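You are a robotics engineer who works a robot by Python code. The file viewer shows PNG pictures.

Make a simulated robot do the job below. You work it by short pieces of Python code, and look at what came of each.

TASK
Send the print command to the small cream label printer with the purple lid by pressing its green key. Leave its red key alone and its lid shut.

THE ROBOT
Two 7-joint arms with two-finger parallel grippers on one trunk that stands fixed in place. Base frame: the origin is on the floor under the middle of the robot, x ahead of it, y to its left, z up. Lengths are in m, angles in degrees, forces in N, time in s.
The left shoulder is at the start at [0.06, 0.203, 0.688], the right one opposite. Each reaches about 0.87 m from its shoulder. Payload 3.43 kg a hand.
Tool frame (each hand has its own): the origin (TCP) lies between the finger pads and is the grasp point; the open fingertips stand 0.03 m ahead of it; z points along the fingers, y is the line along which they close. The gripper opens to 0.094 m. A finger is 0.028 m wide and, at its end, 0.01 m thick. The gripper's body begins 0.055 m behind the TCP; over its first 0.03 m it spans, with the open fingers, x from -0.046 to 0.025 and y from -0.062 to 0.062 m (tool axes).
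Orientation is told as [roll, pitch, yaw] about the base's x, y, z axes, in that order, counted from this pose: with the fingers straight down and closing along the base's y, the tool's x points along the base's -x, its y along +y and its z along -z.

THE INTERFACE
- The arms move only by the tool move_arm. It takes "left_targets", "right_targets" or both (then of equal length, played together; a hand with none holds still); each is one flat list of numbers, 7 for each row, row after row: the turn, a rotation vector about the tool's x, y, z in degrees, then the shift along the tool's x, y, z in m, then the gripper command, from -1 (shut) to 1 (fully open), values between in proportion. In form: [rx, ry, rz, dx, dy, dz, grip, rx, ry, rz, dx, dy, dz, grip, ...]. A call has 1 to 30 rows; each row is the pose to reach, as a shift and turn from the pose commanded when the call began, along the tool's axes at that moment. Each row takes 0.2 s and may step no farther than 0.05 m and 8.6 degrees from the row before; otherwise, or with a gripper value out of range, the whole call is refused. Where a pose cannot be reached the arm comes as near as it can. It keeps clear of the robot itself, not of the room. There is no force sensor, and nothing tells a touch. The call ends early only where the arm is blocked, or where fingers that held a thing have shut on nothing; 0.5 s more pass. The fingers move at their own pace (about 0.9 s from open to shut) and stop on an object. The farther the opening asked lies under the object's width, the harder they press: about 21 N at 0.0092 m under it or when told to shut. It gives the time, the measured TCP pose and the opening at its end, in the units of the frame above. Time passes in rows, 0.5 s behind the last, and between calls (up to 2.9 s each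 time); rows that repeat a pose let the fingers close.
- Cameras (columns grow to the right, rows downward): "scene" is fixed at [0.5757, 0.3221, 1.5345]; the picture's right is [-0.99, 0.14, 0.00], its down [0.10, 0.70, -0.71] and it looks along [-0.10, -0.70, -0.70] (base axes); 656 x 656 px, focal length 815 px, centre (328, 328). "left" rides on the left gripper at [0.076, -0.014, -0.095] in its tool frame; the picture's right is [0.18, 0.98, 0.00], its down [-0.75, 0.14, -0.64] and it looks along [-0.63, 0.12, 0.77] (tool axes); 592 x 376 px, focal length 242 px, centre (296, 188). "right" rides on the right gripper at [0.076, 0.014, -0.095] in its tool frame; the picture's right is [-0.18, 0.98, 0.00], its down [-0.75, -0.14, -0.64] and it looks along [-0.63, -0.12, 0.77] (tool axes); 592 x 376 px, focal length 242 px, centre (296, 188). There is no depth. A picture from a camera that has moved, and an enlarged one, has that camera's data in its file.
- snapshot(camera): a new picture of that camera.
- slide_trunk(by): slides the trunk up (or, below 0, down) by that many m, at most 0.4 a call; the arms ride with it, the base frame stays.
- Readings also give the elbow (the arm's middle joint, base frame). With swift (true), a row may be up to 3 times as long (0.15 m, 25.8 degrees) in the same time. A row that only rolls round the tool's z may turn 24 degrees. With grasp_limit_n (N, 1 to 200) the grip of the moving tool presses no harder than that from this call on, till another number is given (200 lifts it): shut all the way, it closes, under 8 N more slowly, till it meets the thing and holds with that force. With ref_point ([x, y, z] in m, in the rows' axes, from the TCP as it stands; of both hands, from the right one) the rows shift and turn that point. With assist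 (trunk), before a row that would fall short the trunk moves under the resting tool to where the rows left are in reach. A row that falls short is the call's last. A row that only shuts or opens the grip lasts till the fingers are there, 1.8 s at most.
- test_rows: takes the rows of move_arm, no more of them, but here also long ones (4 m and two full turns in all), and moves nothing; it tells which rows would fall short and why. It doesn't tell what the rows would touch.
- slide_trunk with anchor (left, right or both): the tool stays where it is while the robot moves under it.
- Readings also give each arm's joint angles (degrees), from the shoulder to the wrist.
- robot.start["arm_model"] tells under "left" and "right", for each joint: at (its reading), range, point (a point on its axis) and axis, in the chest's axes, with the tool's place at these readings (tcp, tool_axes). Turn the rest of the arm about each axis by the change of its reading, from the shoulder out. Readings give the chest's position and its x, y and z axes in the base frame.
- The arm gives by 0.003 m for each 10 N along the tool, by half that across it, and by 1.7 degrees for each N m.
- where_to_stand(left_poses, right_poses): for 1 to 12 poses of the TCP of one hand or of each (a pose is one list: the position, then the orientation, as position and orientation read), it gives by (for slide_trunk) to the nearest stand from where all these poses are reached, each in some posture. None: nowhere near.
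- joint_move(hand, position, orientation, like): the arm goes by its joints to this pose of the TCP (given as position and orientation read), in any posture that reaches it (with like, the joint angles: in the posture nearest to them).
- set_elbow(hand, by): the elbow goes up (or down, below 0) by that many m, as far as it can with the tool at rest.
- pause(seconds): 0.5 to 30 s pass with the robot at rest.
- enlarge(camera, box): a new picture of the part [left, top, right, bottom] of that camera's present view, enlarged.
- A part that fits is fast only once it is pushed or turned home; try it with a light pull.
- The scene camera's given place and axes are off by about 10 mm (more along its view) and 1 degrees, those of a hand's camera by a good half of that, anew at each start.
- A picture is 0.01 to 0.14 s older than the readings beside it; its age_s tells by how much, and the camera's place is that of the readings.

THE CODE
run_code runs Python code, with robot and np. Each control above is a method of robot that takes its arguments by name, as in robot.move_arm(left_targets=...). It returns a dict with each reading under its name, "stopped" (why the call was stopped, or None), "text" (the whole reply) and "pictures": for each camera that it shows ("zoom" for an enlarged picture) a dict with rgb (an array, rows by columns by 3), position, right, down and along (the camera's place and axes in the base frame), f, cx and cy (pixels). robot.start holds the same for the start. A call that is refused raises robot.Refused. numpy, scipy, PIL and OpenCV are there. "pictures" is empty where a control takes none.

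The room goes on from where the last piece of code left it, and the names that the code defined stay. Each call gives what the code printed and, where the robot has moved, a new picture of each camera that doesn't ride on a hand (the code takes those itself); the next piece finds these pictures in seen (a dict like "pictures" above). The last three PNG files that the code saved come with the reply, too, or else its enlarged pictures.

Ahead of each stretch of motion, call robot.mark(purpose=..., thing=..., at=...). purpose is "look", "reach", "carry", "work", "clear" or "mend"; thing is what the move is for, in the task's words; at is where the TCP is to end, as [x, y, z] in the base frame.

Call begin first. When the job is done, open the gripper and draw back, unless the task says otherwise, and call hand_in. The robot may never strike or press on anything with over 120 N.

Request:
begin()

```text
The code runs in /workdir/runs/start0.
clock: 0.0
left_position: [0.3127, -0.0108, 0.9821]
left_orientation: [0.0, 0.1, 0.0]
left_width: 0.0941
left_joint angles: [-74.8, 19.5, -28.5, 63.8, -4.9, 113.5, 45.2]
left_elbow: [0.1123, 0.183, 1.0262]
right_position: [0.2666, -0.2724, 0.9815]
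right_orientation: [0.2, 0.2, -0.1]
right_width: 0.0939
right_joint angles: [53.8, -27.1, 41.7, 82.1, -1.8, 113.7, -15.3]
right_elbow: [-0.0002, -0.1979, 1.0295]
trunk travel left (down, up): [-0.243, 0.007]
chest position: [0.0002, 0.001, 0.686]
chest axes: [[1.0, 0.0, -0.0011], [0.0, 1.0, 0.0006], [0.0011, -0.0006, 1.0]]
at 0 s; pictures: scene
```

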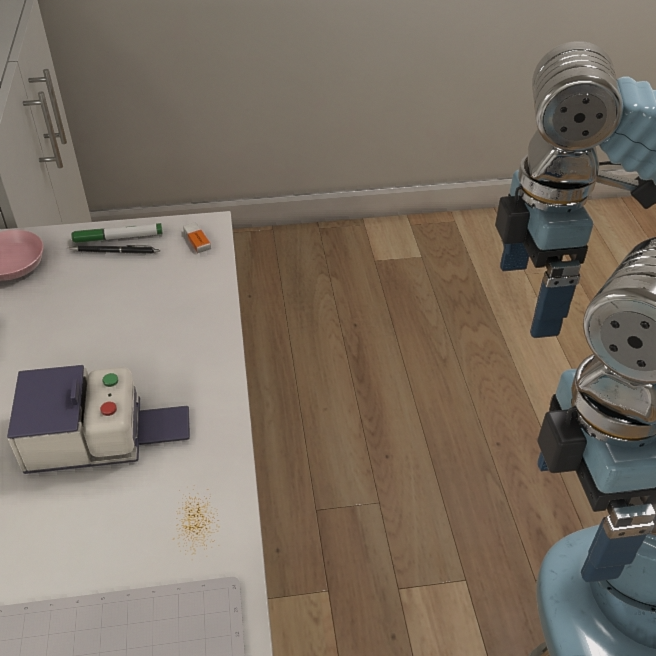

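```python
from PIL import Image
print(robot.start.keys())
print(robot.start['arm_model'])
S=robot.start['pictures']['scene']
print({k:v for k,v in S.items() if k!='rgb'})
z=robot.enlarge(camera='scene',box=[0,330,200,500])
Z=z['pictures']['zoom']
print({k:v for k,v in Z.items() if k!='rgb'})
Image.fromarray(Z['rgb']).save('z.png')
L0=robot.snapshot(camera='left')['pictures']['left']
R0=robot.snapshot(camera='right')['pictures']['right']
for n,P in (('l',L0),('r',R0)):
    print({k:v for k,v in P.items() if k!='rgb'})
    Image.fromarray(P['rgb']).save(n+'.png')
```

```text
dict_keys(['stopped', 'text', 'clock', 'left_position', 'left_orientation', 'left_width', 'left_joint angles', 'left_elbow', 'right_position', 'right_orientation', 'right_width', 'right_joint angles', 'right_elbow', 'trunk travel left (down, up)', 'chest position', 'chest axes', 'pictures', 'arm_model'])
{'left': {'at': [-74.84, 19.5, -28.5, 63.81, -4.89, 113.52, 45.17], 'range': [[-129.0, 129.0], [-84.0, 118.0], [-147.0, 147.0], [2.0, 147.0], [-164.0, 164.0], [-115.0, 115.0], [-172.0, 172.0]], 'point': [[0.0594, 0.1476, -0.151], [0.0592, 0.2032, 0.001], [0.0681, 0.2054, 0.1036], [0.1135, 0.1837, 0.3413], [0.1709, 0.1303, 0.4153], [0.31, -0.0096, 0.5017], [0.3102, -0.0097, 0.4317]], 'axis': [[-0.001, 0.3434, 0.9392], [0.9653, 0.2456, -0.0887], [-0.0862, -0.0212, -0.9961], [0.7307, 0.6783, -0.0776], [-0.6458, 0.6497, -0.401], [0.7091, 0.7051, 0.0004], [-0.0018, 0.0012, 1.0]], 'slides': [False, False, False, False, False, False, False], 'tcp': [0.3104, -0.0099, 0.2967], 'tool_axes': [[-1.0, -0.0002, -0.0018], [-0.0002, 1.0, -0.0012], [0.0018, -0.0012, -1.0]]}, 'right': {'at': [53.79, -27.11, 41.66, 82.11, -1.8, 113.72, -15.35], 'range': [[-129.0, 129.0], [-84.0, 118.0], [-147.0, 147.0], [2.0, 147.0], [-164.0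, 164.0], [-115.0, 115.0], [-172.0, 172.0]], 'point': [[0.0594, -0.147, -0.1508], [0.0592, -0.2024, 0.0012], [0.0314, -0.1982, 0.1003], [0.0004, -0.1976, 0.3413], [0.0755, -0.2196, 0.4154], [0.2657, -0.2722, 0.5018], [0.2656, -0.272, 0.4318]], 'axis': [[0.001, 0.3424, -0.9396], [0.8067, 0.555, 0.2031], [-0.2703, 0.0407, 0.9619], [0.2533, 0.9669, 0.0302], [0.883, -0.2438, 0.4011], [0.2655, 0.9641, 0.0015], [-0.0007, 0.0018, -1.0]], 'slides': [False, False, False, False, False, False, False], 'tcp': [0.2655, -0.2718, 0.2968], 'tool_axes': [[-1.0, 0.0009, 0.0007], [0.0009, 1.0, 0.0018], [-0.0007, 0.0018, -1.0]]}}
{'position': array([0.5757, 0.3221, 1.5345]), 'right': array([-0.9902,  0.1398,  0.    ]), 'down': array([ 0.0983,  0.696 , -0.7113]), 'along': array([-0.0994, -0.7043, -0.7029]), 'f': 814.8, 'cx': 328.0, 'cy': 328.0, 'age_s': 0.105}
{'position': array([0.5757, 0.3221, 1.5345]), 'right': array([-0.9902,  0.1398,  0.    ]), 'down': array([ 0.0983,  0.696 , -0.7113]), 'along': array([-0.0994, -0.7043, -0.7029]), 'f': 2672.6, 'cx': 1075.8, 'cy': 42.6, 'age_s': 0.105}
{'position': array([ 0.2368, -0.0259,  1.0765]), 'right': array([-1.854e-01,  9.827e-01,  6.000e-04]), 'down': array([0.7534, 0.1418, 0.6422]), 'along': array([ 0.631 ,  0.1194, -0.7665]), 'f': 242.2, 'cx': 296.0, 'cy': 188.0, 'age_s': 0.021}
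{'position': array([ 0.191 , -0.2576,  1.076 ]), 'right': array([0.1855, 0.9826, 0.0033]), 'down': array([ 0.7556, -0.1448,  0.6389]), 'along': array([ 0.6283, -0.116 , -0.7693]), 'f': 242.2, 'cx': 296.0, 'cy': 188.0, 'age_s': 0.045}
at 0 s; pictures: z.png, l.png, r.png
```

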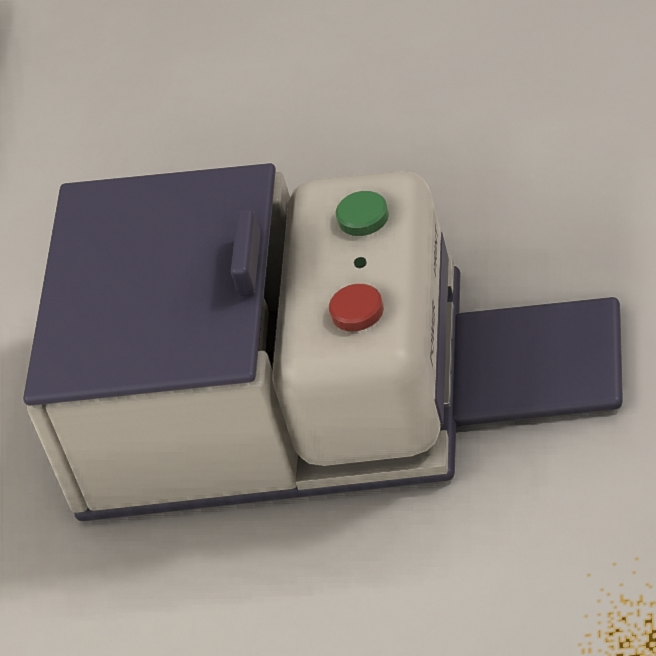

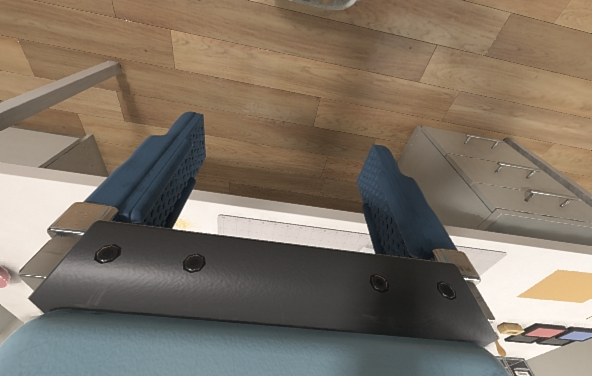

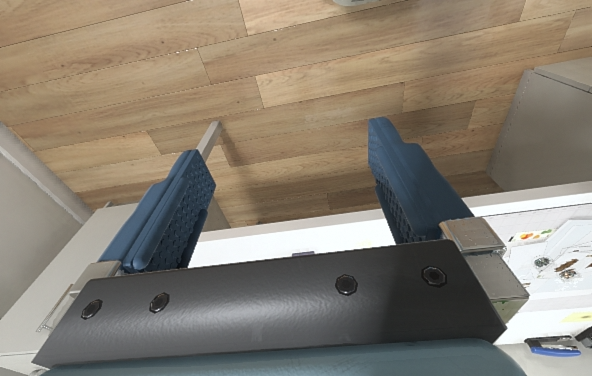

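```python
def ray(P,u,v):
    d=np.array(P['along'])+np.array(P['right'])*(u-P['cx'])/P['f']+np.array(P['down'])*(v-P['cy'])/P['f']
    return np.array(P['position']),d/np.linalg.norm(d)
def tri(*rs):
    A=np.zeros((3,3));b=np.zeros(3)
    for o,d in rs:
        M=np.eye(3)-np.outer(d,d);A+=M;b+=M@o
    p=np.linalg.solve(A,b)
    return p,[np.linalg.norm(np.cross(p-o,d)) for o,d in rs]
def atz(P,u,v,z):
    o,d=ray(P,u,v);return o+d*(z-o[2])/d[2]
def proj(P,p):
    q=np.array(p)-P['position'];w=q@P['along']
    return np.array([P['cx']+P['f']*(q@P['right'])/w,P['cy']+P['f']*(q@P['down'])/w])
print(tri(ray(S,241,577),ray(L0,218,214)))
print(tri(ray(S,196,520),ray(L0,183,225)))
print(tri(ray(S,189,406),ray(R0,292,253)))
print(tri(ray(S,190,438),ray(R0,314,251)))
ZR=robot.enlarge(camera='right',box=[250,200,370,290])['pictures']['zoom']
Image.fromarray(ZR['rgb']).save('zr.png')
ZL=robot.enlarge(camera='left',box=[160,170,280,260])['pictures']['zoom']
Image.fromarray(ZL['rgb']).save('zl.png')
Z2=robot.enlarge(camera='scene',box=[55,345,165,455])['pictures']['zoom']
Image.fromarray(Z2['rgb']).save('z2.png')
```

```text
(array([ 0.60689564, -0.11350265,  0.74214127]), [np.float64(0.00047219348092653805), np.float64(0.0004721934809266074)])
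(array([ 0.65165647, -0.18585836,  0.74480858]), [np.float64(0.0023012477726658677), np.float64(0.0023012477726658737)])
(array([ 0.65600002, -0.35506788,  0.7421094 ]), [np.float64(0.002170255212202693), np.float64(0.0021702552122025813)])
(array([ 0.655705  , -0.30349899,  0.74348782]), [np.float64(0.0017968669622130892), np.float64(0.0017968669622129892)])
at 0 s; pictures: zr.png, zl.png, z2.png
```

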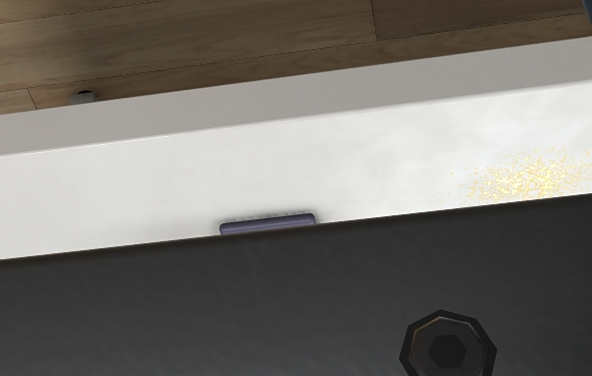

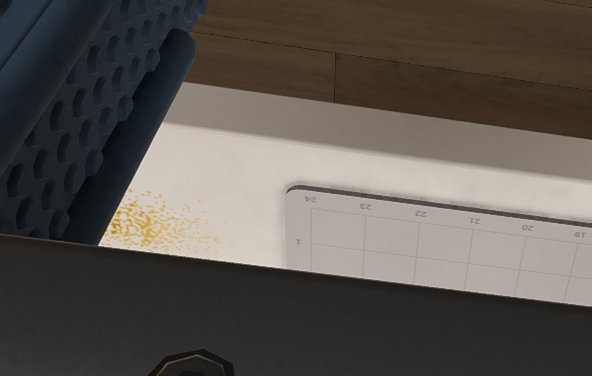

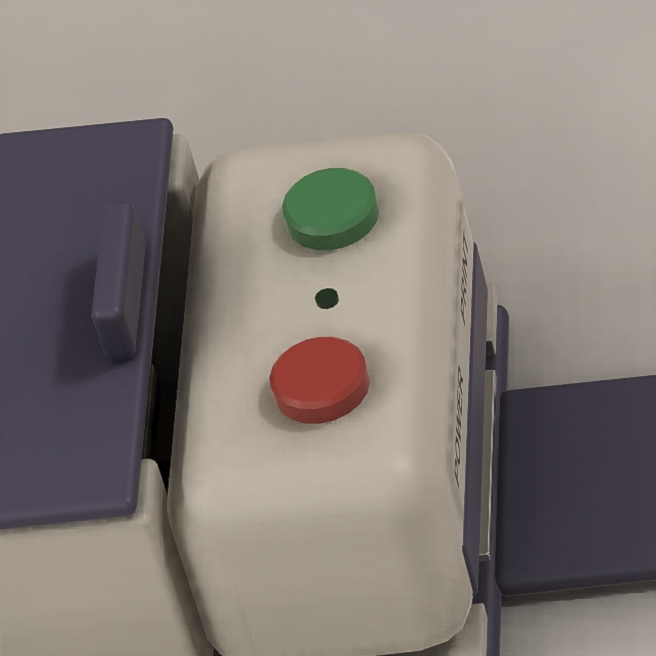

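```python
a=atz(Z,78,516,0.744);b=atz(Z,453,476,0.744);c=atz(Z,460,268,0.744)
print(a,b,c)
print(atz(Z,618,298,0.744),atz(Z,622,403,0.744))
for zz in (0.79,0.80,0.81,0.82,0.83,0.84):
    print(zz,atz(Z2,327,298,zz).round(4),atz(Z2,330,202,zz+.005).round(4),atz(Z2,319,372,zz+.005).round(4), atz(Z,26,400,zz).round(4),atz(Z,63,184,zz).round(4))
for pitch in (0,-15,-25,-35,-45):
    r=robot.where_to_stand(right_poses=[[0.73,-0.345,0.86,0,pitch,0],[0.73,-0.345,0.92,0,pitch,0]])
    print(pitch,r['text'])
```

```text
[ 0.85007175 -0.281781    0.744     ] [ 0.71799387 -0.28075083  0.744     ] [ 0.71770464 -0.38024457  0.744     ]
[ 0.65733582 -0.35648329  0.744     ] [ 0.65683512 -0.3054778   0.744     ]
0.79 [ 0.7457 -0.3473  0.79  ] [ 0.7452 -0.3688  0.795 ] [ 0.7451 -0.3235  0.795 ] [ 0.8581 -0.2994  0.79  ] [ 0.8582 -0.4022  0.79  ]
0.8 [ 0.7434 -0.3383  0.8   ] [ 0.7429 -0.3594  0.805 ] [ 0.7429 -0.3148  0.805 ] [ 0.8543 -0.291   0.8   ] [ 0.8545 -0.3925  0.8   ]
0.81 [ 0.7411 -0.3293  0.81  ] [ 0.7406 -0.3501  0.815 ] [ 0.7406 -0.3061  0.815 ] [ 0.8505 -0.2827  0.81  ] [ 0.8507 -0.3828  0.81  ]
0.82 [ 0.7388 -0.3203  0.82  ] [ 0.7383 -0.3408  0.825 ] [ 0.7383 -0.2973  0.825 ] [ 0.8467 -0.2743  0.82  ] [ 0.8469 -0.373   0.82  ]
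0.83 [ 0.7365 -0.3113  0.83  ] [ 0.736  -0.3314  0.835 ] [ 0.736  -0.2886  0.835 ] [ 0.8429 -0.266   0.83  ] [ 0.8431 -0.3633  0.83  ]
0.84 [ 0.7342 -0.3023  0.84  ] [ 0.7337 -0.3221  0.845 ] [ 0.7337 -0.2799  0.845 ] [ 0.8391 -0.2576  0.84  ] [ 0.8393 -0.3536  0.84  ]
0 by: None
-15 by: None
-25 by: None
-35 by: None
-45 by: None
at 0 s; pictures: scene
```

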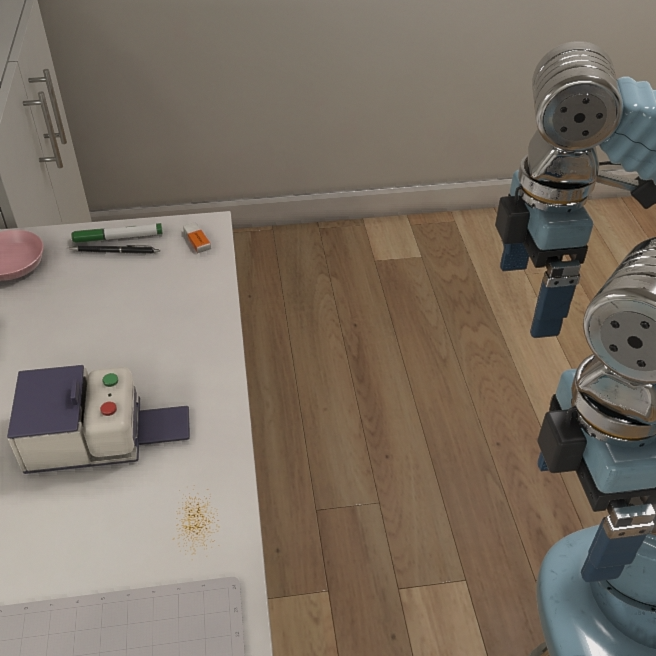

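```python
from scipy.spatial.transform import Rotation as Rot
R00=np.diag([-1.,1,-1])
def Rm(o): return Rot.from_euler('xyz',o,degrees=True).as_matrix()@R00
G=np.array([0.741,-0.352,0.813])
for pitch in (-20,-25,-30,-35,-40,-45,-50,-55,-60):
  for yaw in (0,-12):
    R=Rm([0,pitch,yaw]);out=[]
    for h in (0,0.02,0.05):
        p=G+[0,0,h]-R[:,2]*0.03
        out.append(robot.where_to_stand(right_poses=[list(map(float,p))+[0,pitch,yaw]])['text'])
    print(pitch,yaw,out)
ZF=robot.enlarge(camera='scene',box=[480,220,610,350])['pictures']['zoom']
Image.fromarray(ZF['rgb']).save('zf.png')
ZF2=robot.enlarge(camera='scene',box=[526,460,656,590])['pictures']['zoom']
Image.fromarray(ZF2['rgb']).save('zf2.png')
ZF3=robot.enlarge(camera='right',box=[130,90,470,306])['pictures']['zoom']
Image.fromarray(ZF3['rgb']).save('zf3.png')
```

```text
-20 0 ['by: None', 'by: None', 'by: None']
-20 -12 ['by: None', 'by: None', 'by: None']
-25 0 ['by: None', 'by: None', 'by: None']
-25 -12 ['by: None', 'by: None', 'by: None']
-30 0 ['by: None', 'by: None', 'by: None']
-30 -12 ['by: None', 'by: None', 'by: None']
-35 0 ['by: None', 'by: None', 'by: None']
-35 -12 ['by: None', 'by: None', 'by: None']
-40 0 ['by: 0.0', 'by: None', 'by: None']
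-40 -12 ['by: 0.0', 'by: None', 'by: None']
-45 0 ['by: 0.0', 'by: 0.0', 'by: None']
-45 -12 ['by: 0.0', 'by: 0.0', 'by: None']
-50 0 ['by: 0.0', 'by: 0.0', 'by: 0.0']
-50 -12 ['by: 0.0', 'by: 0.0', 'by: 0.0']
-55 0 ['by: 0.0', 'by: 0.0', 'by: 0.0']
-55 -12 ['by: 0.0', 'by: 0.0', 'by: 0.0']
-60 0 ['by: 0.0', 'by: 0.0', 'by: 0.0']
-60 -12 ['by: 0.0', 'by: 0.0', 'by: 0.0']
at 0 s; pictures: scene, zf.png, zf2.png, zf3.png
```

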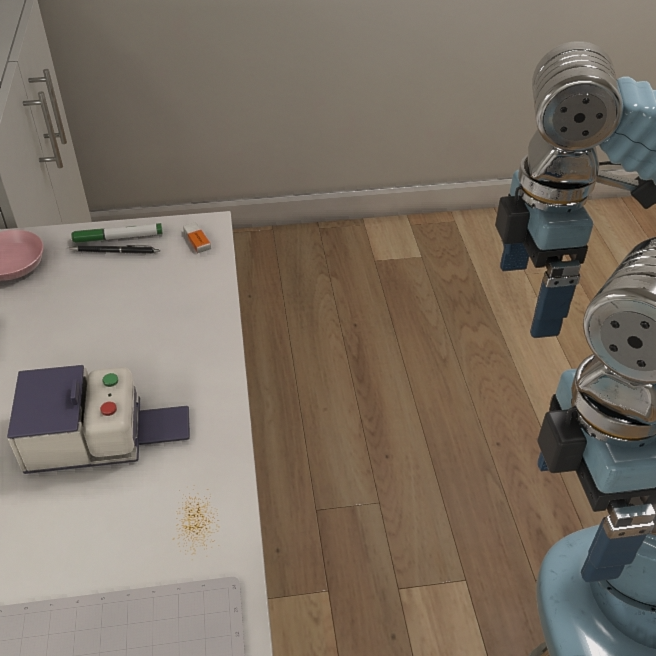

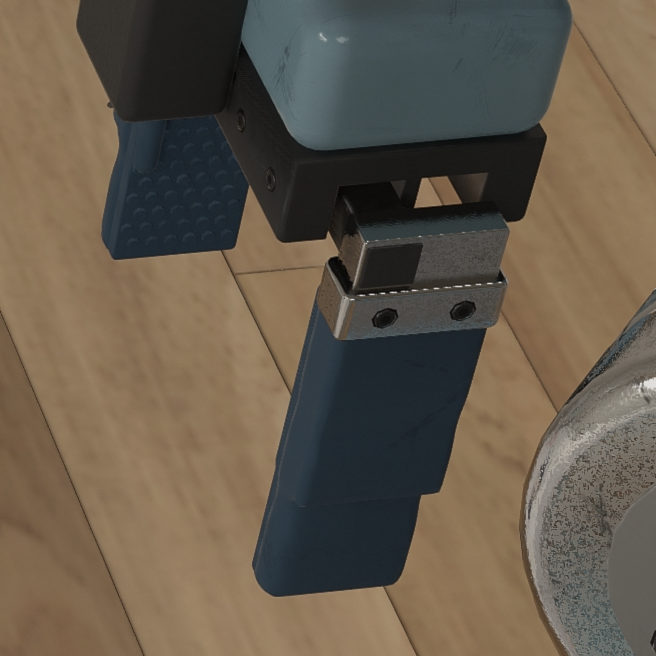

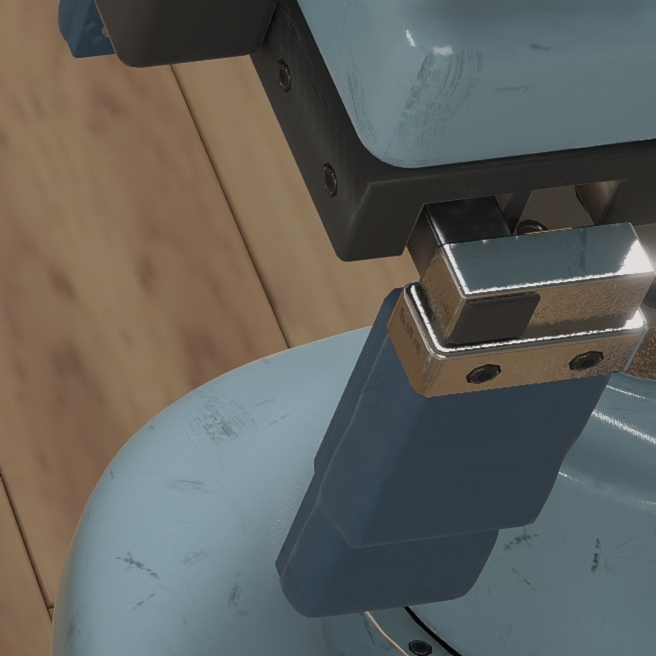

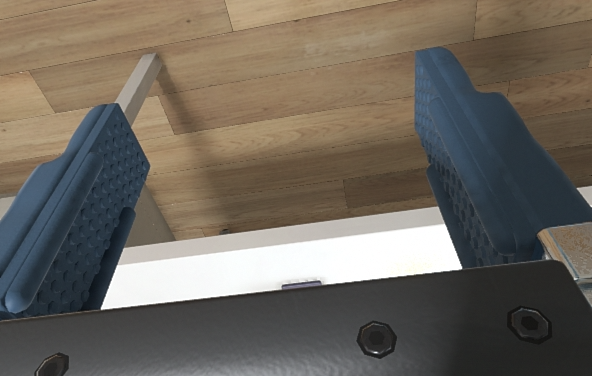

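```python
cur_p=np.array(robot.start['right_position']);cur_R=Rm(robot.start['right_orientation'])
def rows_to(poses,grips,p0,R0_):
    out=[]
    for (p,R),g in zip(poses,grips):
        rv=Rot.from_matrix(R0_.T@R).as_rotvec(degrees=True)
        out+=list(rv)+list(R0_.T@(p-p0))+[g]
    return [float(x) for x in out]
RP=Rm([0,-50,-10])
TIP=np.array([0.012,0,0.03])
pre=G+np.array([-0.03,0.005,0.04])-RP@TIP
print(pre)
n=15;poses=[];grips=[]
rv=Rot.from_matrix(cur_R.T@RP).as_rotvec()
for i in range(1,n+1):
    t=i/n;s=t*t*(3-2*t)
    p=cur_p+(pre-cur_p)*s
    poses.append((p,cur_R@Rot.from_rotvec(rv*s).as_matrix()))
    grips.append(max(-1,1-2*i/9))
rows=rows_to(poses,grips,cur_p,cur_R)
print(robot.test_rows(right_targets=rows)['text'])
more=[(G+[0,0,h]-RP@TIP,RP) for h in (0.025,0.01,-0.01)]
print(robot.test_rows(right_targets=rows_to(poses+more,grips+[-1]*3,cur_p,cur_R))['text'])
```

```text
[ 0.69596407 -0.34434876  0.88147616]
every row is in reach
every row is in reach
at 0 s; pictures: scene
```

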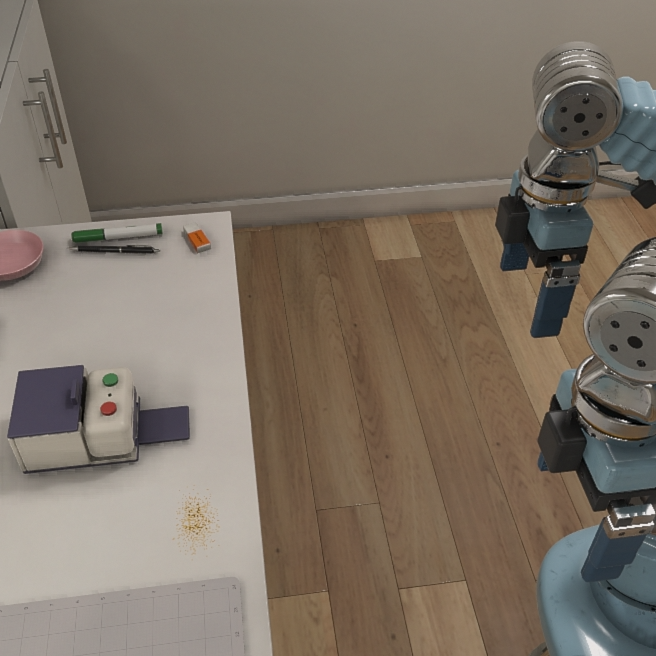

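```python
robot.mark(purpose='reach',thing='green key of the label printer',at=[float(x) for x in pre])
r=robot.move_arm(right_targets=rows)
print(r['text'])
cur_p,cur_R=poses[-1]
R1=robot.snapshot(camera='right')['pictures']['right']
Image.fromarray(R1['rgb']).save('r1.png')
print({k:v for k,v in R1.items() if k!='rgb'}, proj(R1,G))
Z3=robot.enlarge(camera='scene',box=[50,290,200,440])['pictures']['zoom']
Image.fromarray(Z3['rgb']).save('z3.png')
```

```text
clock: 4.1
left_position: [0.3129, -0.0111, 0.9824]
left_orientation: [0.1, 0.2, 0.0]
left_width: 0.0941
left_joint angles: [-74.9, 19.5, -28.5, 63.6, -4.9, 113.7, 45.2]
left_elbow: [0.1123, 0.183, 1.0262]
right_position: [0.6957, -0.3451, 0.8842]
right_orientation: [-0.3, -50.1, -9.7]
right_width: 0.0
right_joint angles: [34.0, 32.0, 61.6, 66.2, -71.5, 58.2, 31.0]
right_elbow: [0.2405, -0.3789, 0.9246]
right joints allow a turn about the tool's z of: [140.0, -200.0]
trunk travel left (down, up): [-0.243, 0.007]
chest position: [0.0004, -0.0013, 0.686]
chest axes: [[1.0, 0.0, -0.0021], [0.0, 1.0, 0.0011], [0.0021, -0.0011, 1.0]]
{'position': array([ 0.5786, -0.3085,  0.8862]), 'right': array([0.2853, 0.9485, 0.1373]), 'down': array([-0.033 , -0.1334,  0.9905]), 'along': array([ 0.9579, -0.2872, -0.0068]), 'f': 242.2, 'cx': 296.0, 'cy': 188.0, 'age_s': 0.025} [288.84784443  84.45360974]
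at 4 s; pictures: scene, r1.png, z3.png
```

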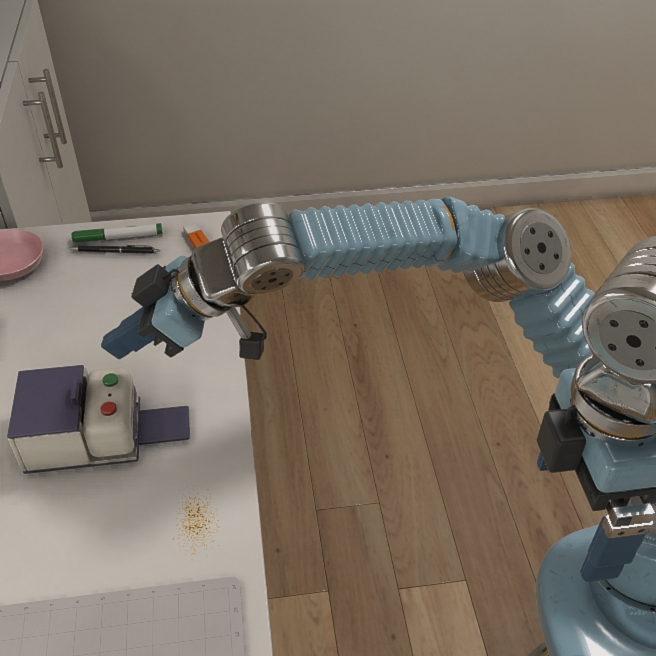

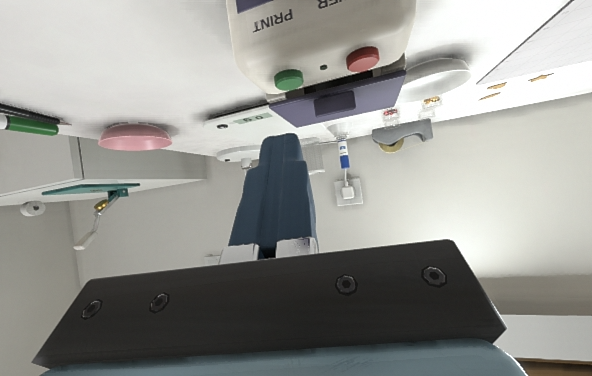

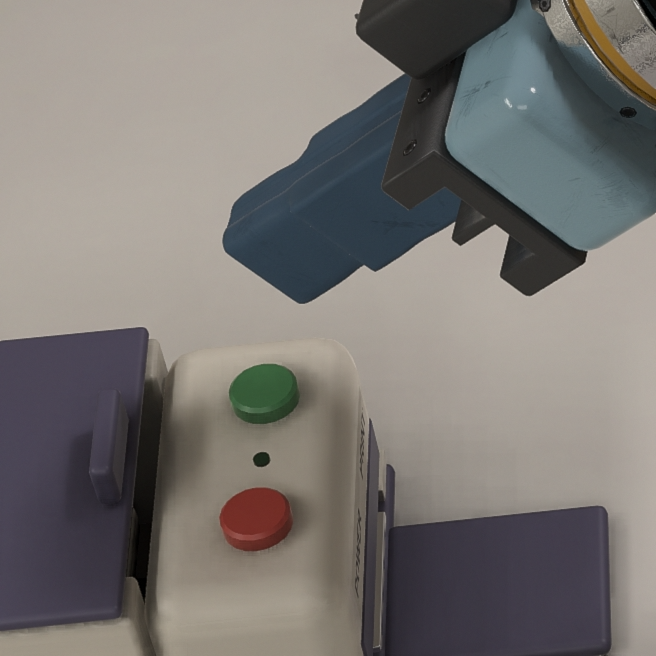

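```python
ZR1=robot.enlarge(camera='right',box=[230,40,410,160])['pictures']['zoom']
Image.fromarray(ZR1['rgb']).resize((1184,752),Image.LANCZOS).save('zr1.png')
mp=np.array(r['right_position']);mR=Rm(r['right_orientation'])
for x in (0.014,0.012,-0.012,-0.014):
  for y in (-0.01,0,0.01):
    q=mp+mR@[x,y,0.03]
    print(x,y,q.round(4),proj(Z3,q).round(1),(2*proj(ZR1,q)).round(1))
print(proj(S,R1['position']))
```

```text
0.014 -0.01 [ 0.7078 -0.3575  0.8543] [363.1 256.3] [287.9 604.4]
0.014 0 [ 0.7095 -0.3476  0.8542] [355.4 283.8] [395.6 586. ]
0.014 0.01 [ 0.7112 -0.3378  0.8542] [347.6 311.7] [505.2 567.4]
0.012 -0.01 [ 0.709  -0.3577  0.8558] [357.3 252.2] [293.3 623.7]
0.012 0 [ 0.7108 -0.3478  0.8558] [349.6 279.7] [400.  605.7]
0.012 0.01 [ 0.7125 -0.338   0.8557] [341.7 307.6] [508.6 587.4]
-0.012 -0.01 [ 0.7242 -0.3603  0.8742] [286.7 202. ] [351.1 831.2]
-0.012 0 [ 0.7259 -0.3504  0.8742] [278.3 229.5] [447.7 816.6]
-0.012 0.01 [ 0.7277 -0.3406  0.8741] [269.8 257.4] [545.8 801.7]
-0.014 -0.01 [ 0.7255 -0.3605  0.8757] [280.7 197.7] [355.4 846.7]
-0.014 0 [ 0.7272 -0.3506  0.8757] [272.3 225.2] [451.2 832.3]
-0.014 0.01 [ 0.7289 -0.3408  0.8757] [263.7 253.1] [548.6 817.7]
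[245.54524642 348.40163539]
at 4 s; pictures: zr1.png
```

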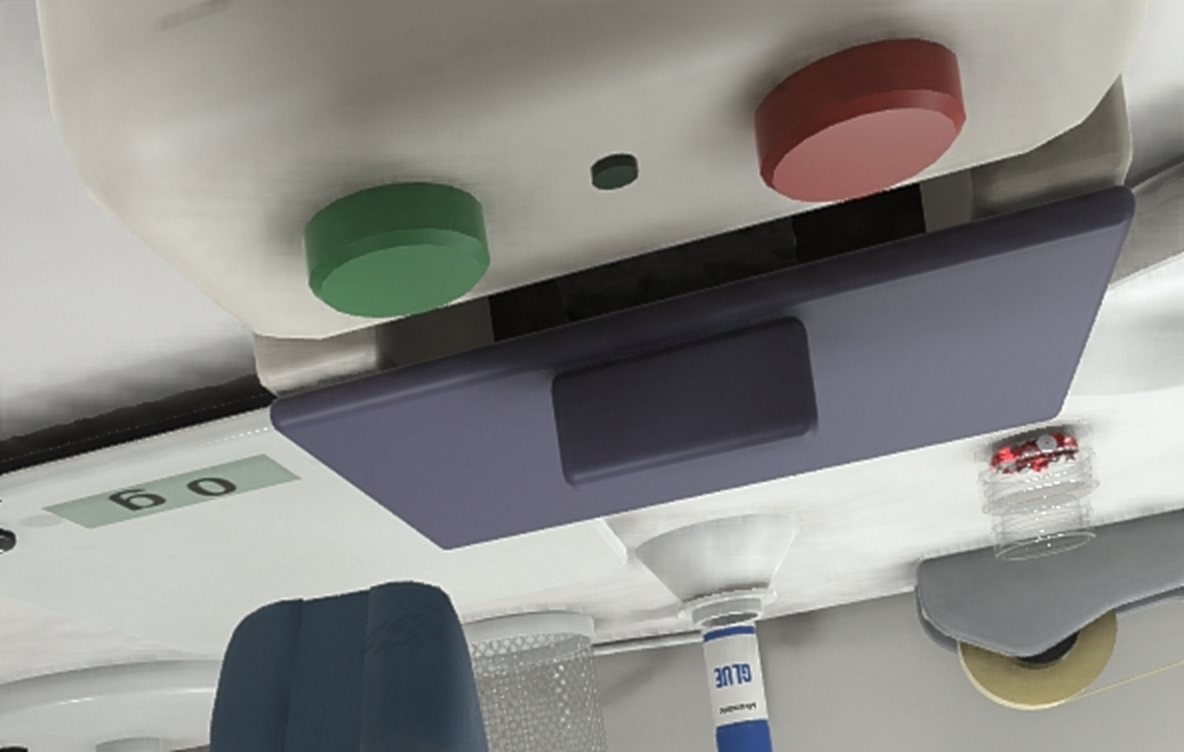

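```python
from scipy.optimize import least_squares
p0=np.array(robot.start['right_position']);Q0=Rm(robot.start['right_orientation'])
pl=np.array(robot.start['left_position']);Ql=Rm(robot.start['left_orientation'])
def corr(P,e,Rt=np.eye(3)):
    dR=Rot.from_rotvec(Rt@e[3:6]).as_matrix()
    return dict(position=P['position']+Rt@e[:3],right=dR@P['right'],down=dR@P['down'],along=dR@P['along'],f=P['f'],cx=P['cx'],cy=P['cy'])
W=[('green',Z3,(264,388),ZR1,(201,141),mR),('red',Z3,(255,513),ZR1,(433,77.5),mR),('led',Z3,(261.5,458),ZR1,(307.5,88.5),mR),
('l1',Z3,(146,329),ZR1,(136,212),mR),('l2',Z3,(118,609),ZR1,(566,104),mR),('l3',Z,(63,184),ZR1,(222.5,274.5),mR),('l4',Z,(26,397),ZR1,(529,208),mR),
('t1',Z,(618,298),ZR,(220,226),Q0),('t2',Z,(621,402),ZR,(315,216),Q0)]
X0=np.array([tri(ray(w[1],*w[2]),ray(w[3],*w[4]))[0] for w in W]);print(X0.round(4))
def res(x):
    es,er,w=x[:6],x[6:12],x[12];X=x[13:].reshape(-1,3);o=[]
    def ob(P,p,uv,s):
        d=(p-P['position'])@P['along'];o.extend((proj(P,p)-uv)*d/P['f']/s)
    ob(corr(ZF,es),p0+Q0@[0,.056,.03],(333,590),.0012)
    ob(corr(ZF,es),p0+Q0@[0,-.047,.03],(174.5,254),.0012)
    ob(corr(ZF2,es),pl+Ql@[0,.056,.03],(387,608),.002)
    ob(corr(Z3,es),mp+mR@[0,.009,.03],(263,277),.0008)
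    for uv,t in (((416,52),[w,.047,.03]),((415,128),[-w,.047,.03]),((118,103),[w,-.047,.03]),((150,166),[-w,-.047,.03])):
        ob(corr(ZF3,er,Q0),p0+Q0@t,uv,.0007)
    ob(corr(ZR1,er,mR),mp+mR@[w,0,.03],(167.5,297),.0005)
    for k,p in zip(W,X):
        ob(corr(k[1],es),p,k[2],.0006);ob(corr(k[3],er,k[5]),p,k[4],.0006 if k[3] is ZR1 else .002)
    o.extend(es[:3]/.01);o.extend(es[3:]/.017);o.extend(er[:3]/.006);o.extend(er[3:]/.01);o.append((w-.012)/.002)
    o.append((X[0,2]-X[1,2])/.0005);o.extend((X[3:7,2]-X[3:7,2].mean())/.001)
    return np.array(o)
sol=least_squares(res,np.r_[np.zeros(12),.012,X0.ravel()],x_scale=.001)
print(sol.x[:13].round(4),sol.cost);print(sol.fun.round(1))
X=sol.x[13:].reshape(-1,3);print(X.round(4))
C=np.linalg.inv(sol.jac.T@sol.jac);print(np.sqrt(np.diag(C))[13:16])
es,er,wt=sol.x[:6],sol.x[6:12],sol.x[12]
print('tip now',mp+mR@[wt,0,.03])
```

```text
[[ 0.7408 -0.3515  0.8137]
 [ 0.7396 -0.3029  0.8157]
 [ 0.7405 -0.3277  0.8101]
 [ 0.7746 -0.3809  0.8122]
 [ 0.7719 -0.2743  0.8161]
 [ 0.8489 -0.3786  0.815 ]
 [ 0.8466 -0.2748  0.8175]
 [ 0.6569 -0.3551  0.7437]
 [ 0.6562 -0.3025  0.7454]]
[-0.0042  0.0014  0.0008  0.0014  0.0049 -0.0056 -0.0028  0.0057  0.0067
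  0.0047 -0.0058  0.0032  0.0136] 4.511944154699186
[ 0.2 -0.2  0.4  0.5 -0.4 -0.5 -0.2  0.3 -0.1 -0.3  0.2 -0.6  0.1 -0.2
  0.8  0.2 -0.7  0.7 -0.2 -0.3  0.1 -0.4 -0.1 -0.5  0.3 -0.2 -0.  -0.1
  0.  -0.   0.  -0.2  0.1 -0.1  0.2  0.2 -0.   0.3 -0.   0.1 -0.1 -0.1
  0.1  0.4 -0.2  0.2  0.   0.  -0.   0.   0.   0.1 -0.2  0.3 -0.4  0.1
  0.1  0.1  0.3 -0.3 -0.5  0.9  1.1  0.5 -0.6  0.3  0.8  0.1 -0.2 -0.3
  0.3  0.2]
[[ 0.7274 -0.3421  0.8216]
 [ 0.7279 -0.2987  0.8215]
 [ 0.7279 -0.3208  0.8174]
 [ 0.7603 -0.3699  0.82  ]
 [ 0.7609 -0.2725  0.8199]
 [ 0.8345 -0.3702  0.8204]
 [ 0.835  -0.273   0.8204]
 [ 0.6447 -0.3482  0.7508]
 [ 0.6447 -0.2974  0.7517]]
[0.00103178 0.00072891 0.00072459]
tip now [ 0.70975775 -0.34766229  0.85452042]
at 4 s; pictures: none, as the robot has not moved
```

```python
G=X[0].copy();TIP=np.array([0.013,0,0.0295])
tgt=G+[0,0,0.008]-mR@TIP
d=tgt-mp
poses=[(mp+d*np.array([a,a,b]),mR) for a,b in ((.3,.15),(.7,.45),(.95,.8),(1,1))]
robot.mark(purpose='reach',thing='green key of the label printer',at=[float(x) for x in tgt])
r2=robot.move_arm(right_targets=rows_to(poses,[-1]*4,mp,mR))
print(tgt);print(r2['text'])
p2=np.array(r2['right_position']);Q2=Rm(r2['right_orientation']);print('tip',p2+Q2@TIP)
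ZR2=robot.enlarge(camera='right',box=[220,60,400,180])['pictures']['zoom']
Image.fromarray(ZR2['rgb']).resize((1184,752),Image.LANCZOS).save('zr2.png')
Z4=robot.enlarge(camera='scene',box=[55,325,165,435])['pictures']['zoom']
Image.fromarray(Z4['rgb']).save('z4.png')
print(2*proj(corr(ZR2,er,Q2),G),proj(corr(Z4,es),p2+Q2@[0,.009,.03]))
```

```text
[ 0.71336661 -0.33958768  0.85851583]
clock: 5.3
left_position: [0.313, -0.0111, 0.9824]
left_orientation: [0.1, 0.2, 0.0]
left_width: 0.0941
left_joint angles: [-74.9, 19.5, -28.5, 63.7, -4.9, 113.7, 45.3]
left_elbow: [0.1123, 0.1828, 1.029]
right_position: [0.7138, -0.3389, 0.8578]
right_orientation: [-0.4, -50.3, -9.7]
right_width: 0.0
right_joint angles: [32.2, 34.6, 59.0, 66.5, -73.9, 55.9, 33.2]
right_elbow: [0.2547, -0.3755, 0.9119]
right joints allow a turn about the tool's z of: [140.0, -200.0]
trunk travel left (down, up): [-0.243, 0.007]
chest position: [0.0005, -0.0014, 0.686]
chest axes: [[1.0, 0.0, -0.0022], [0.0, 1.0, 0.0011], [0.0022, -0.0011, 1.0]]
tip [ 0.72795229 -0.34152803  0.82895461]
[368.67369642 404.14187944] [255.41525065 297.12187338]
at 5 s; pictures: scene, zr2.png, z4.png
```

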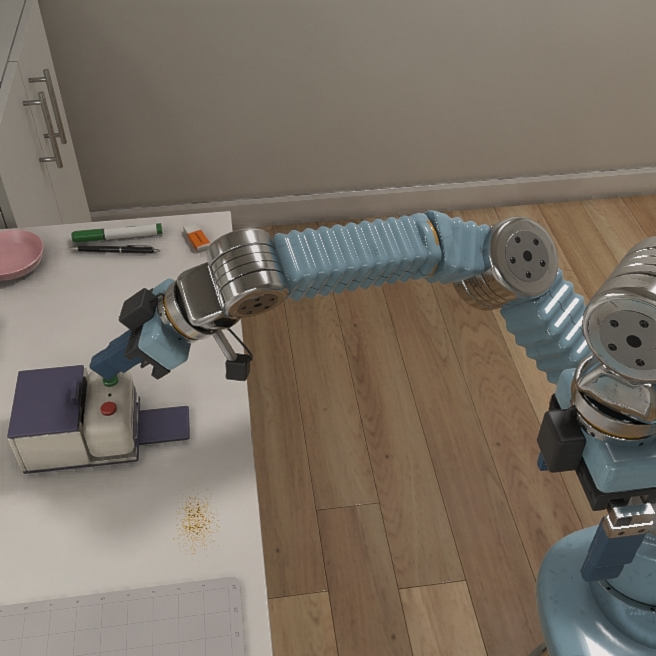

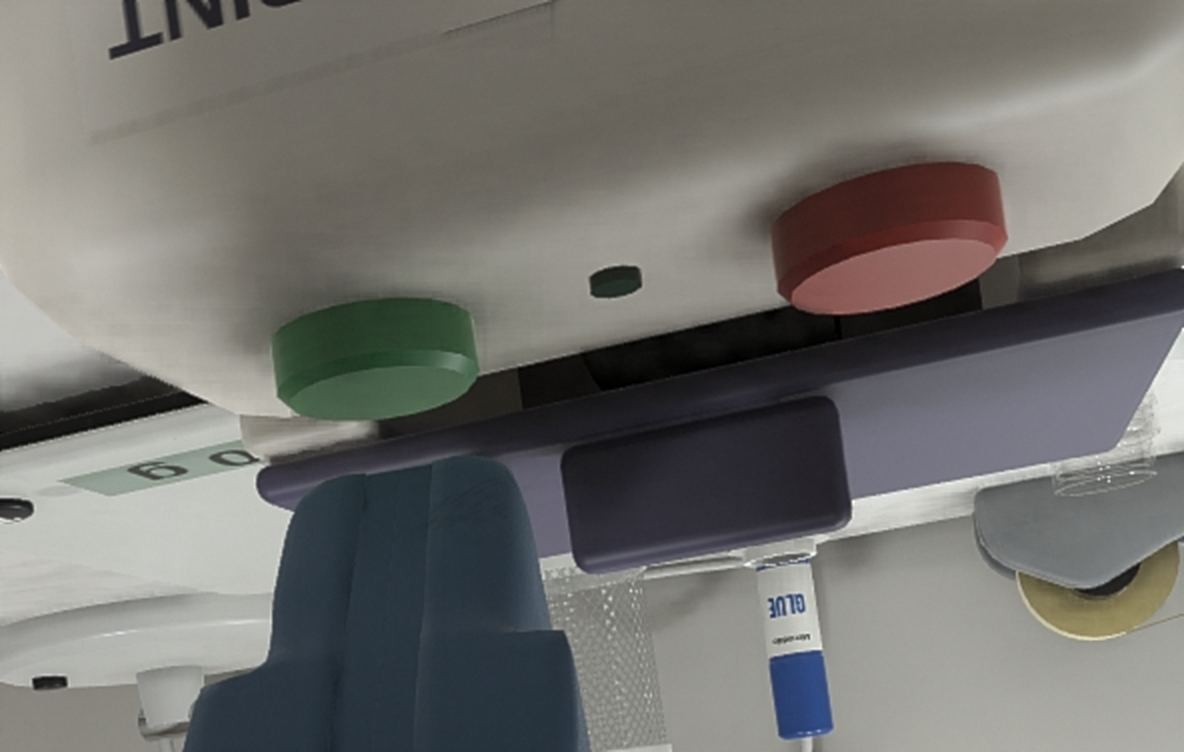

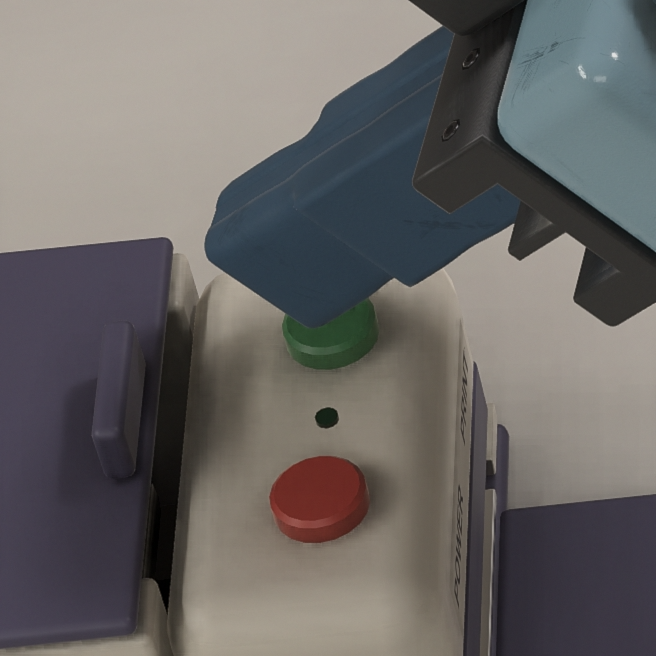

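```python
d=np.array([-0.001,-0.0005,-0.0118])
poses=[(p2+d*s,Q2) for s in (.45,.8,1)]
robot.mark(purpose='work',thing='green key of the label printer',at=[float(x) for x in p2+d])
r3=robot.move_arm(right_targets=rows_to(poses,[-1]*3,p2,Q2))
print(p2+d);print(r3['text'])
p3=np.array(r3['right_position']);Q3=Rm(r3['right_orientation']);print('tip',p3+Q3@TIP)
ZR3=robot.enlarge(camera='right',box=[220,60,400,180])['pictures']['zoom']
Image.fromarray(ZR3['rgb']).resize((1184,752),Image.LANCZOS).save('zr3.png')
Z5=robot.enlarge(camera='scene',box=[55,325,195,465])['pictures']['zoom']
Image.fromarray(Z5['rgb']).save('z5.png')
```

```text
[ 0.7128 -0.3394  0.846 ]
clock: 6.3
left_position: [0.3128, -0.011, 0.9824]
left_orientation: [0.0, 0.2, 0.0]
left_width: 0.0941
left_joint angles: [-74.9, 19.5, -28.5, 63.7, -4.9, 113.7, 45.2]
left_elbow: [0.1146, 0.1855, 1.0247]
right_position: [0.7134, -0.3378, 0.8489]
right_orientation: [-0.3, -50.2, -9.7]
right_width: 0.0
right_joint angles: [33.4, 34.2, 58.6, 68.9, -74.2, 54.1, 34.7]
right_elbow: [0.249, -0.3813, 0.9125]
right joints allow a turn about the tool's z of: [140.0, -200.0]
trunk travel left (down, up): [-0.243, 0.007]
chest position: [0.0003, -0.0013, 0.6861]
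chest axes: [[1.0, 0.0, -0.0019], [0.0, 1.0, 0.0009], [0.0019, -0.0009, 1.0]]
tip [ 0.72751155 -0.34036883  0.82002934]
at 6 s; pictures: scene, zr3.png, z5.png
```

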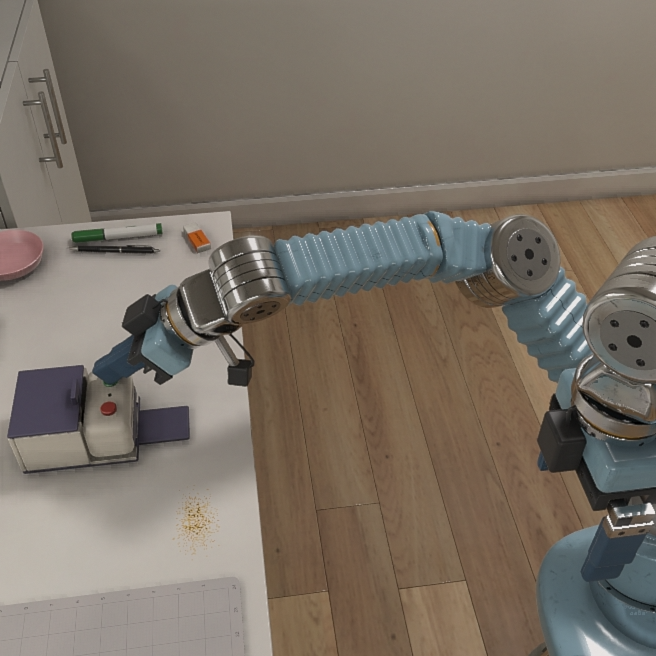

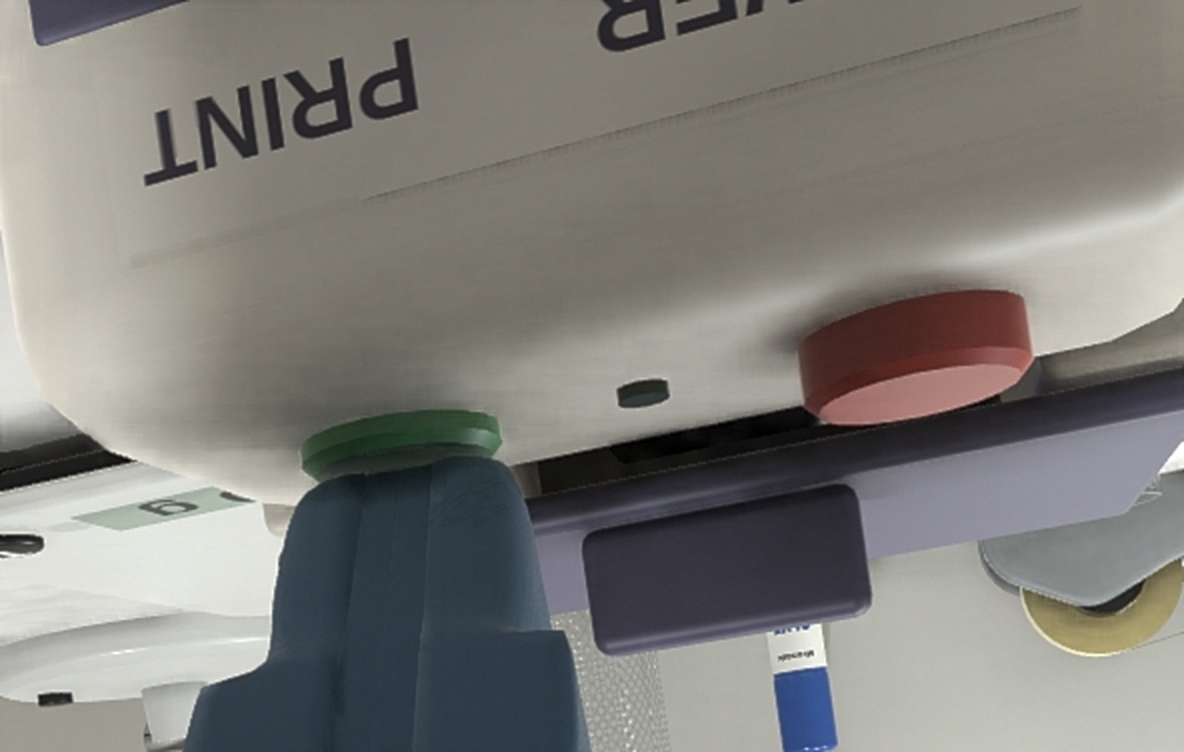

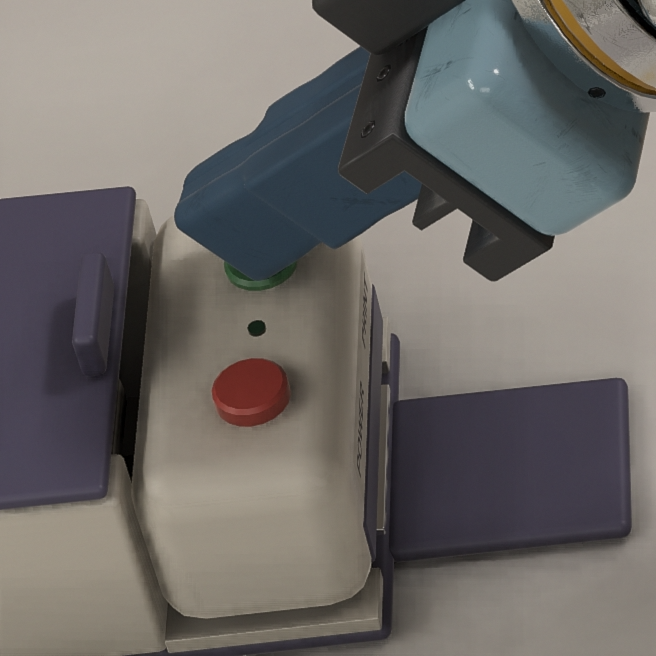

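```python
e=robot.enlarge(camera='right',box=[220,60,400,180]);print(e['text'])
ZR4=e['pictures']['zoom']
Image.fromarray(ZR4['rgb']).resize((1184,752),Image.LANCZOS).save('zr4.png')
Image.fromarray(robot.snapshot(camera='right')['pictures']['right']['rgb']).save('r4.png')
print(ZR3['position'],ZR4['position'],ZR2['position'])
```

```text
3.13 times; it has an f, cx and cy of its own
[ 0.5945 -0.3032  0.8495] [ 0.5945 -0.3032  0.8495] [ 0.5971 -0.3019  0.8592]
at 6 s; pictures: zr4.png, r4.png
```

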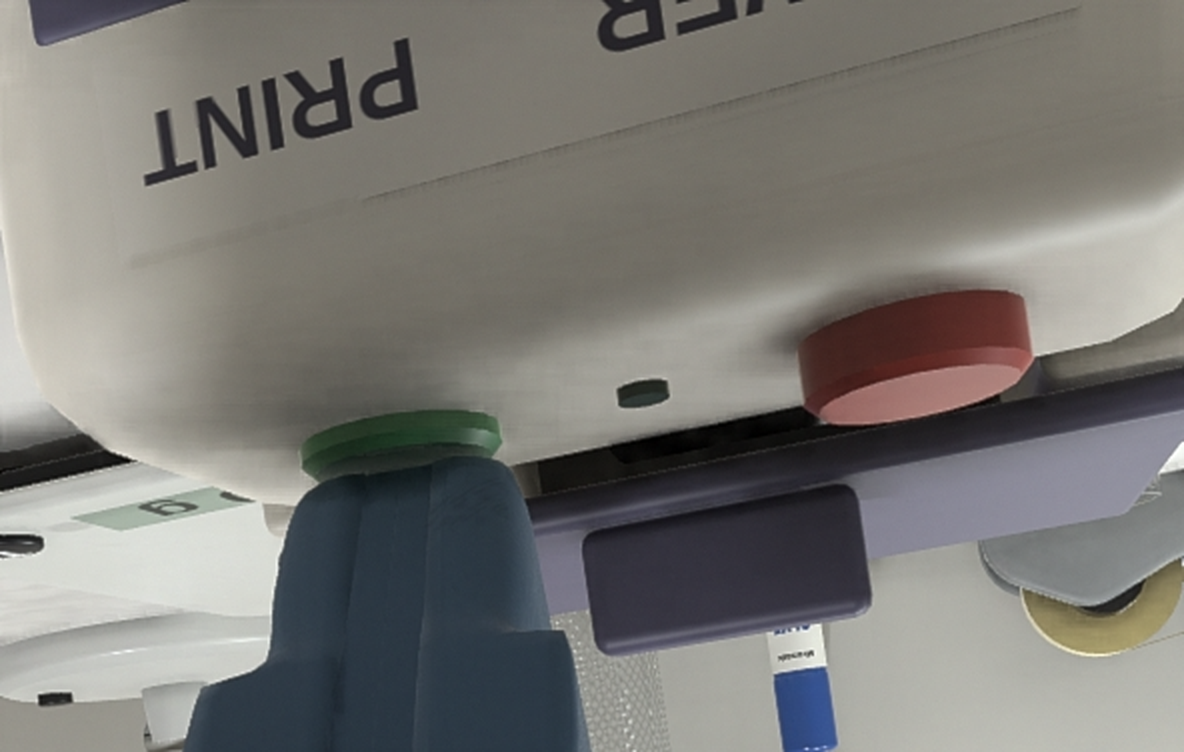

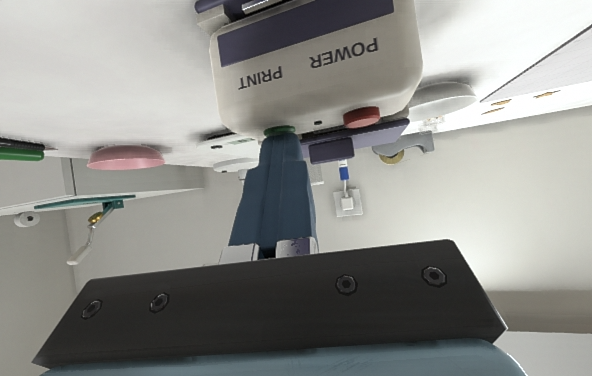

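```python
d=np.array([0,0,-0.002])
robot.mark(purpose='work',thing='green key of the label printer',at=[float(x) for x in p3+d])
r4=robot.move_arm(right_targets=rows_to([(p3+d,Q3)],[-1],p3,Q3))
print(r4['text'])
p4=np.array(r4['right_position']);Q4=Rm(r4['right_orientation']);print('tip',p4+Q4@TIP)
ZR5=robot.enlarge(camera='right',box=[220,60,400,180])['pictures']['zoom']
Image.fromarray(ZR5['rgb']).resize((1184,752),Image.LANCZOS).save('zr5.png')
Z6=robot.enlarge(camera='scene',box=[55,325,195,465])['pictures']['zoom']
Image.fromarray(Z6['rgb']).save('z6.png')
```

```text
clock: 6.8
left_position: [0.3126, -0.0109, 0.9825]
left_orientation: [0.0, 0.2, 0.0]
left_width: 0.0941
left_joint angles: [-74.9, 19.5, -28.5, 63.7, -4.9, 113.7, 45.2]
left_elbow: [0.1146, 0.1855, 1.0247]
right_position: [0.7106, -0.3376, 0.8483]
right_orientation: [-0.3, -50.4, -9.6]
right_width: 0.0
right_joint angles: [33.5, 34.0, 58.5, 69.4, -74.4, 53.7, 35.1]
right_elbow: [0.2515, -0.3805, 0.9128]
right joints allow a turn about the tool's z of: [140.0, -200.0]
trunk travel left (down, up): [-0.243, 0.007]
chest position: [-0.0, -0.0011, 0.6861]
chest axes: [[1.0, 0.0, -0.0015], [0.0, 1.0, 0.0008], [0.0015, -0.0008, 1.0]]
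tip [ 0.72481529 -0.34016099  0.81947958]
at 7 s; pictures: scene, zr5.png, z6.png
```

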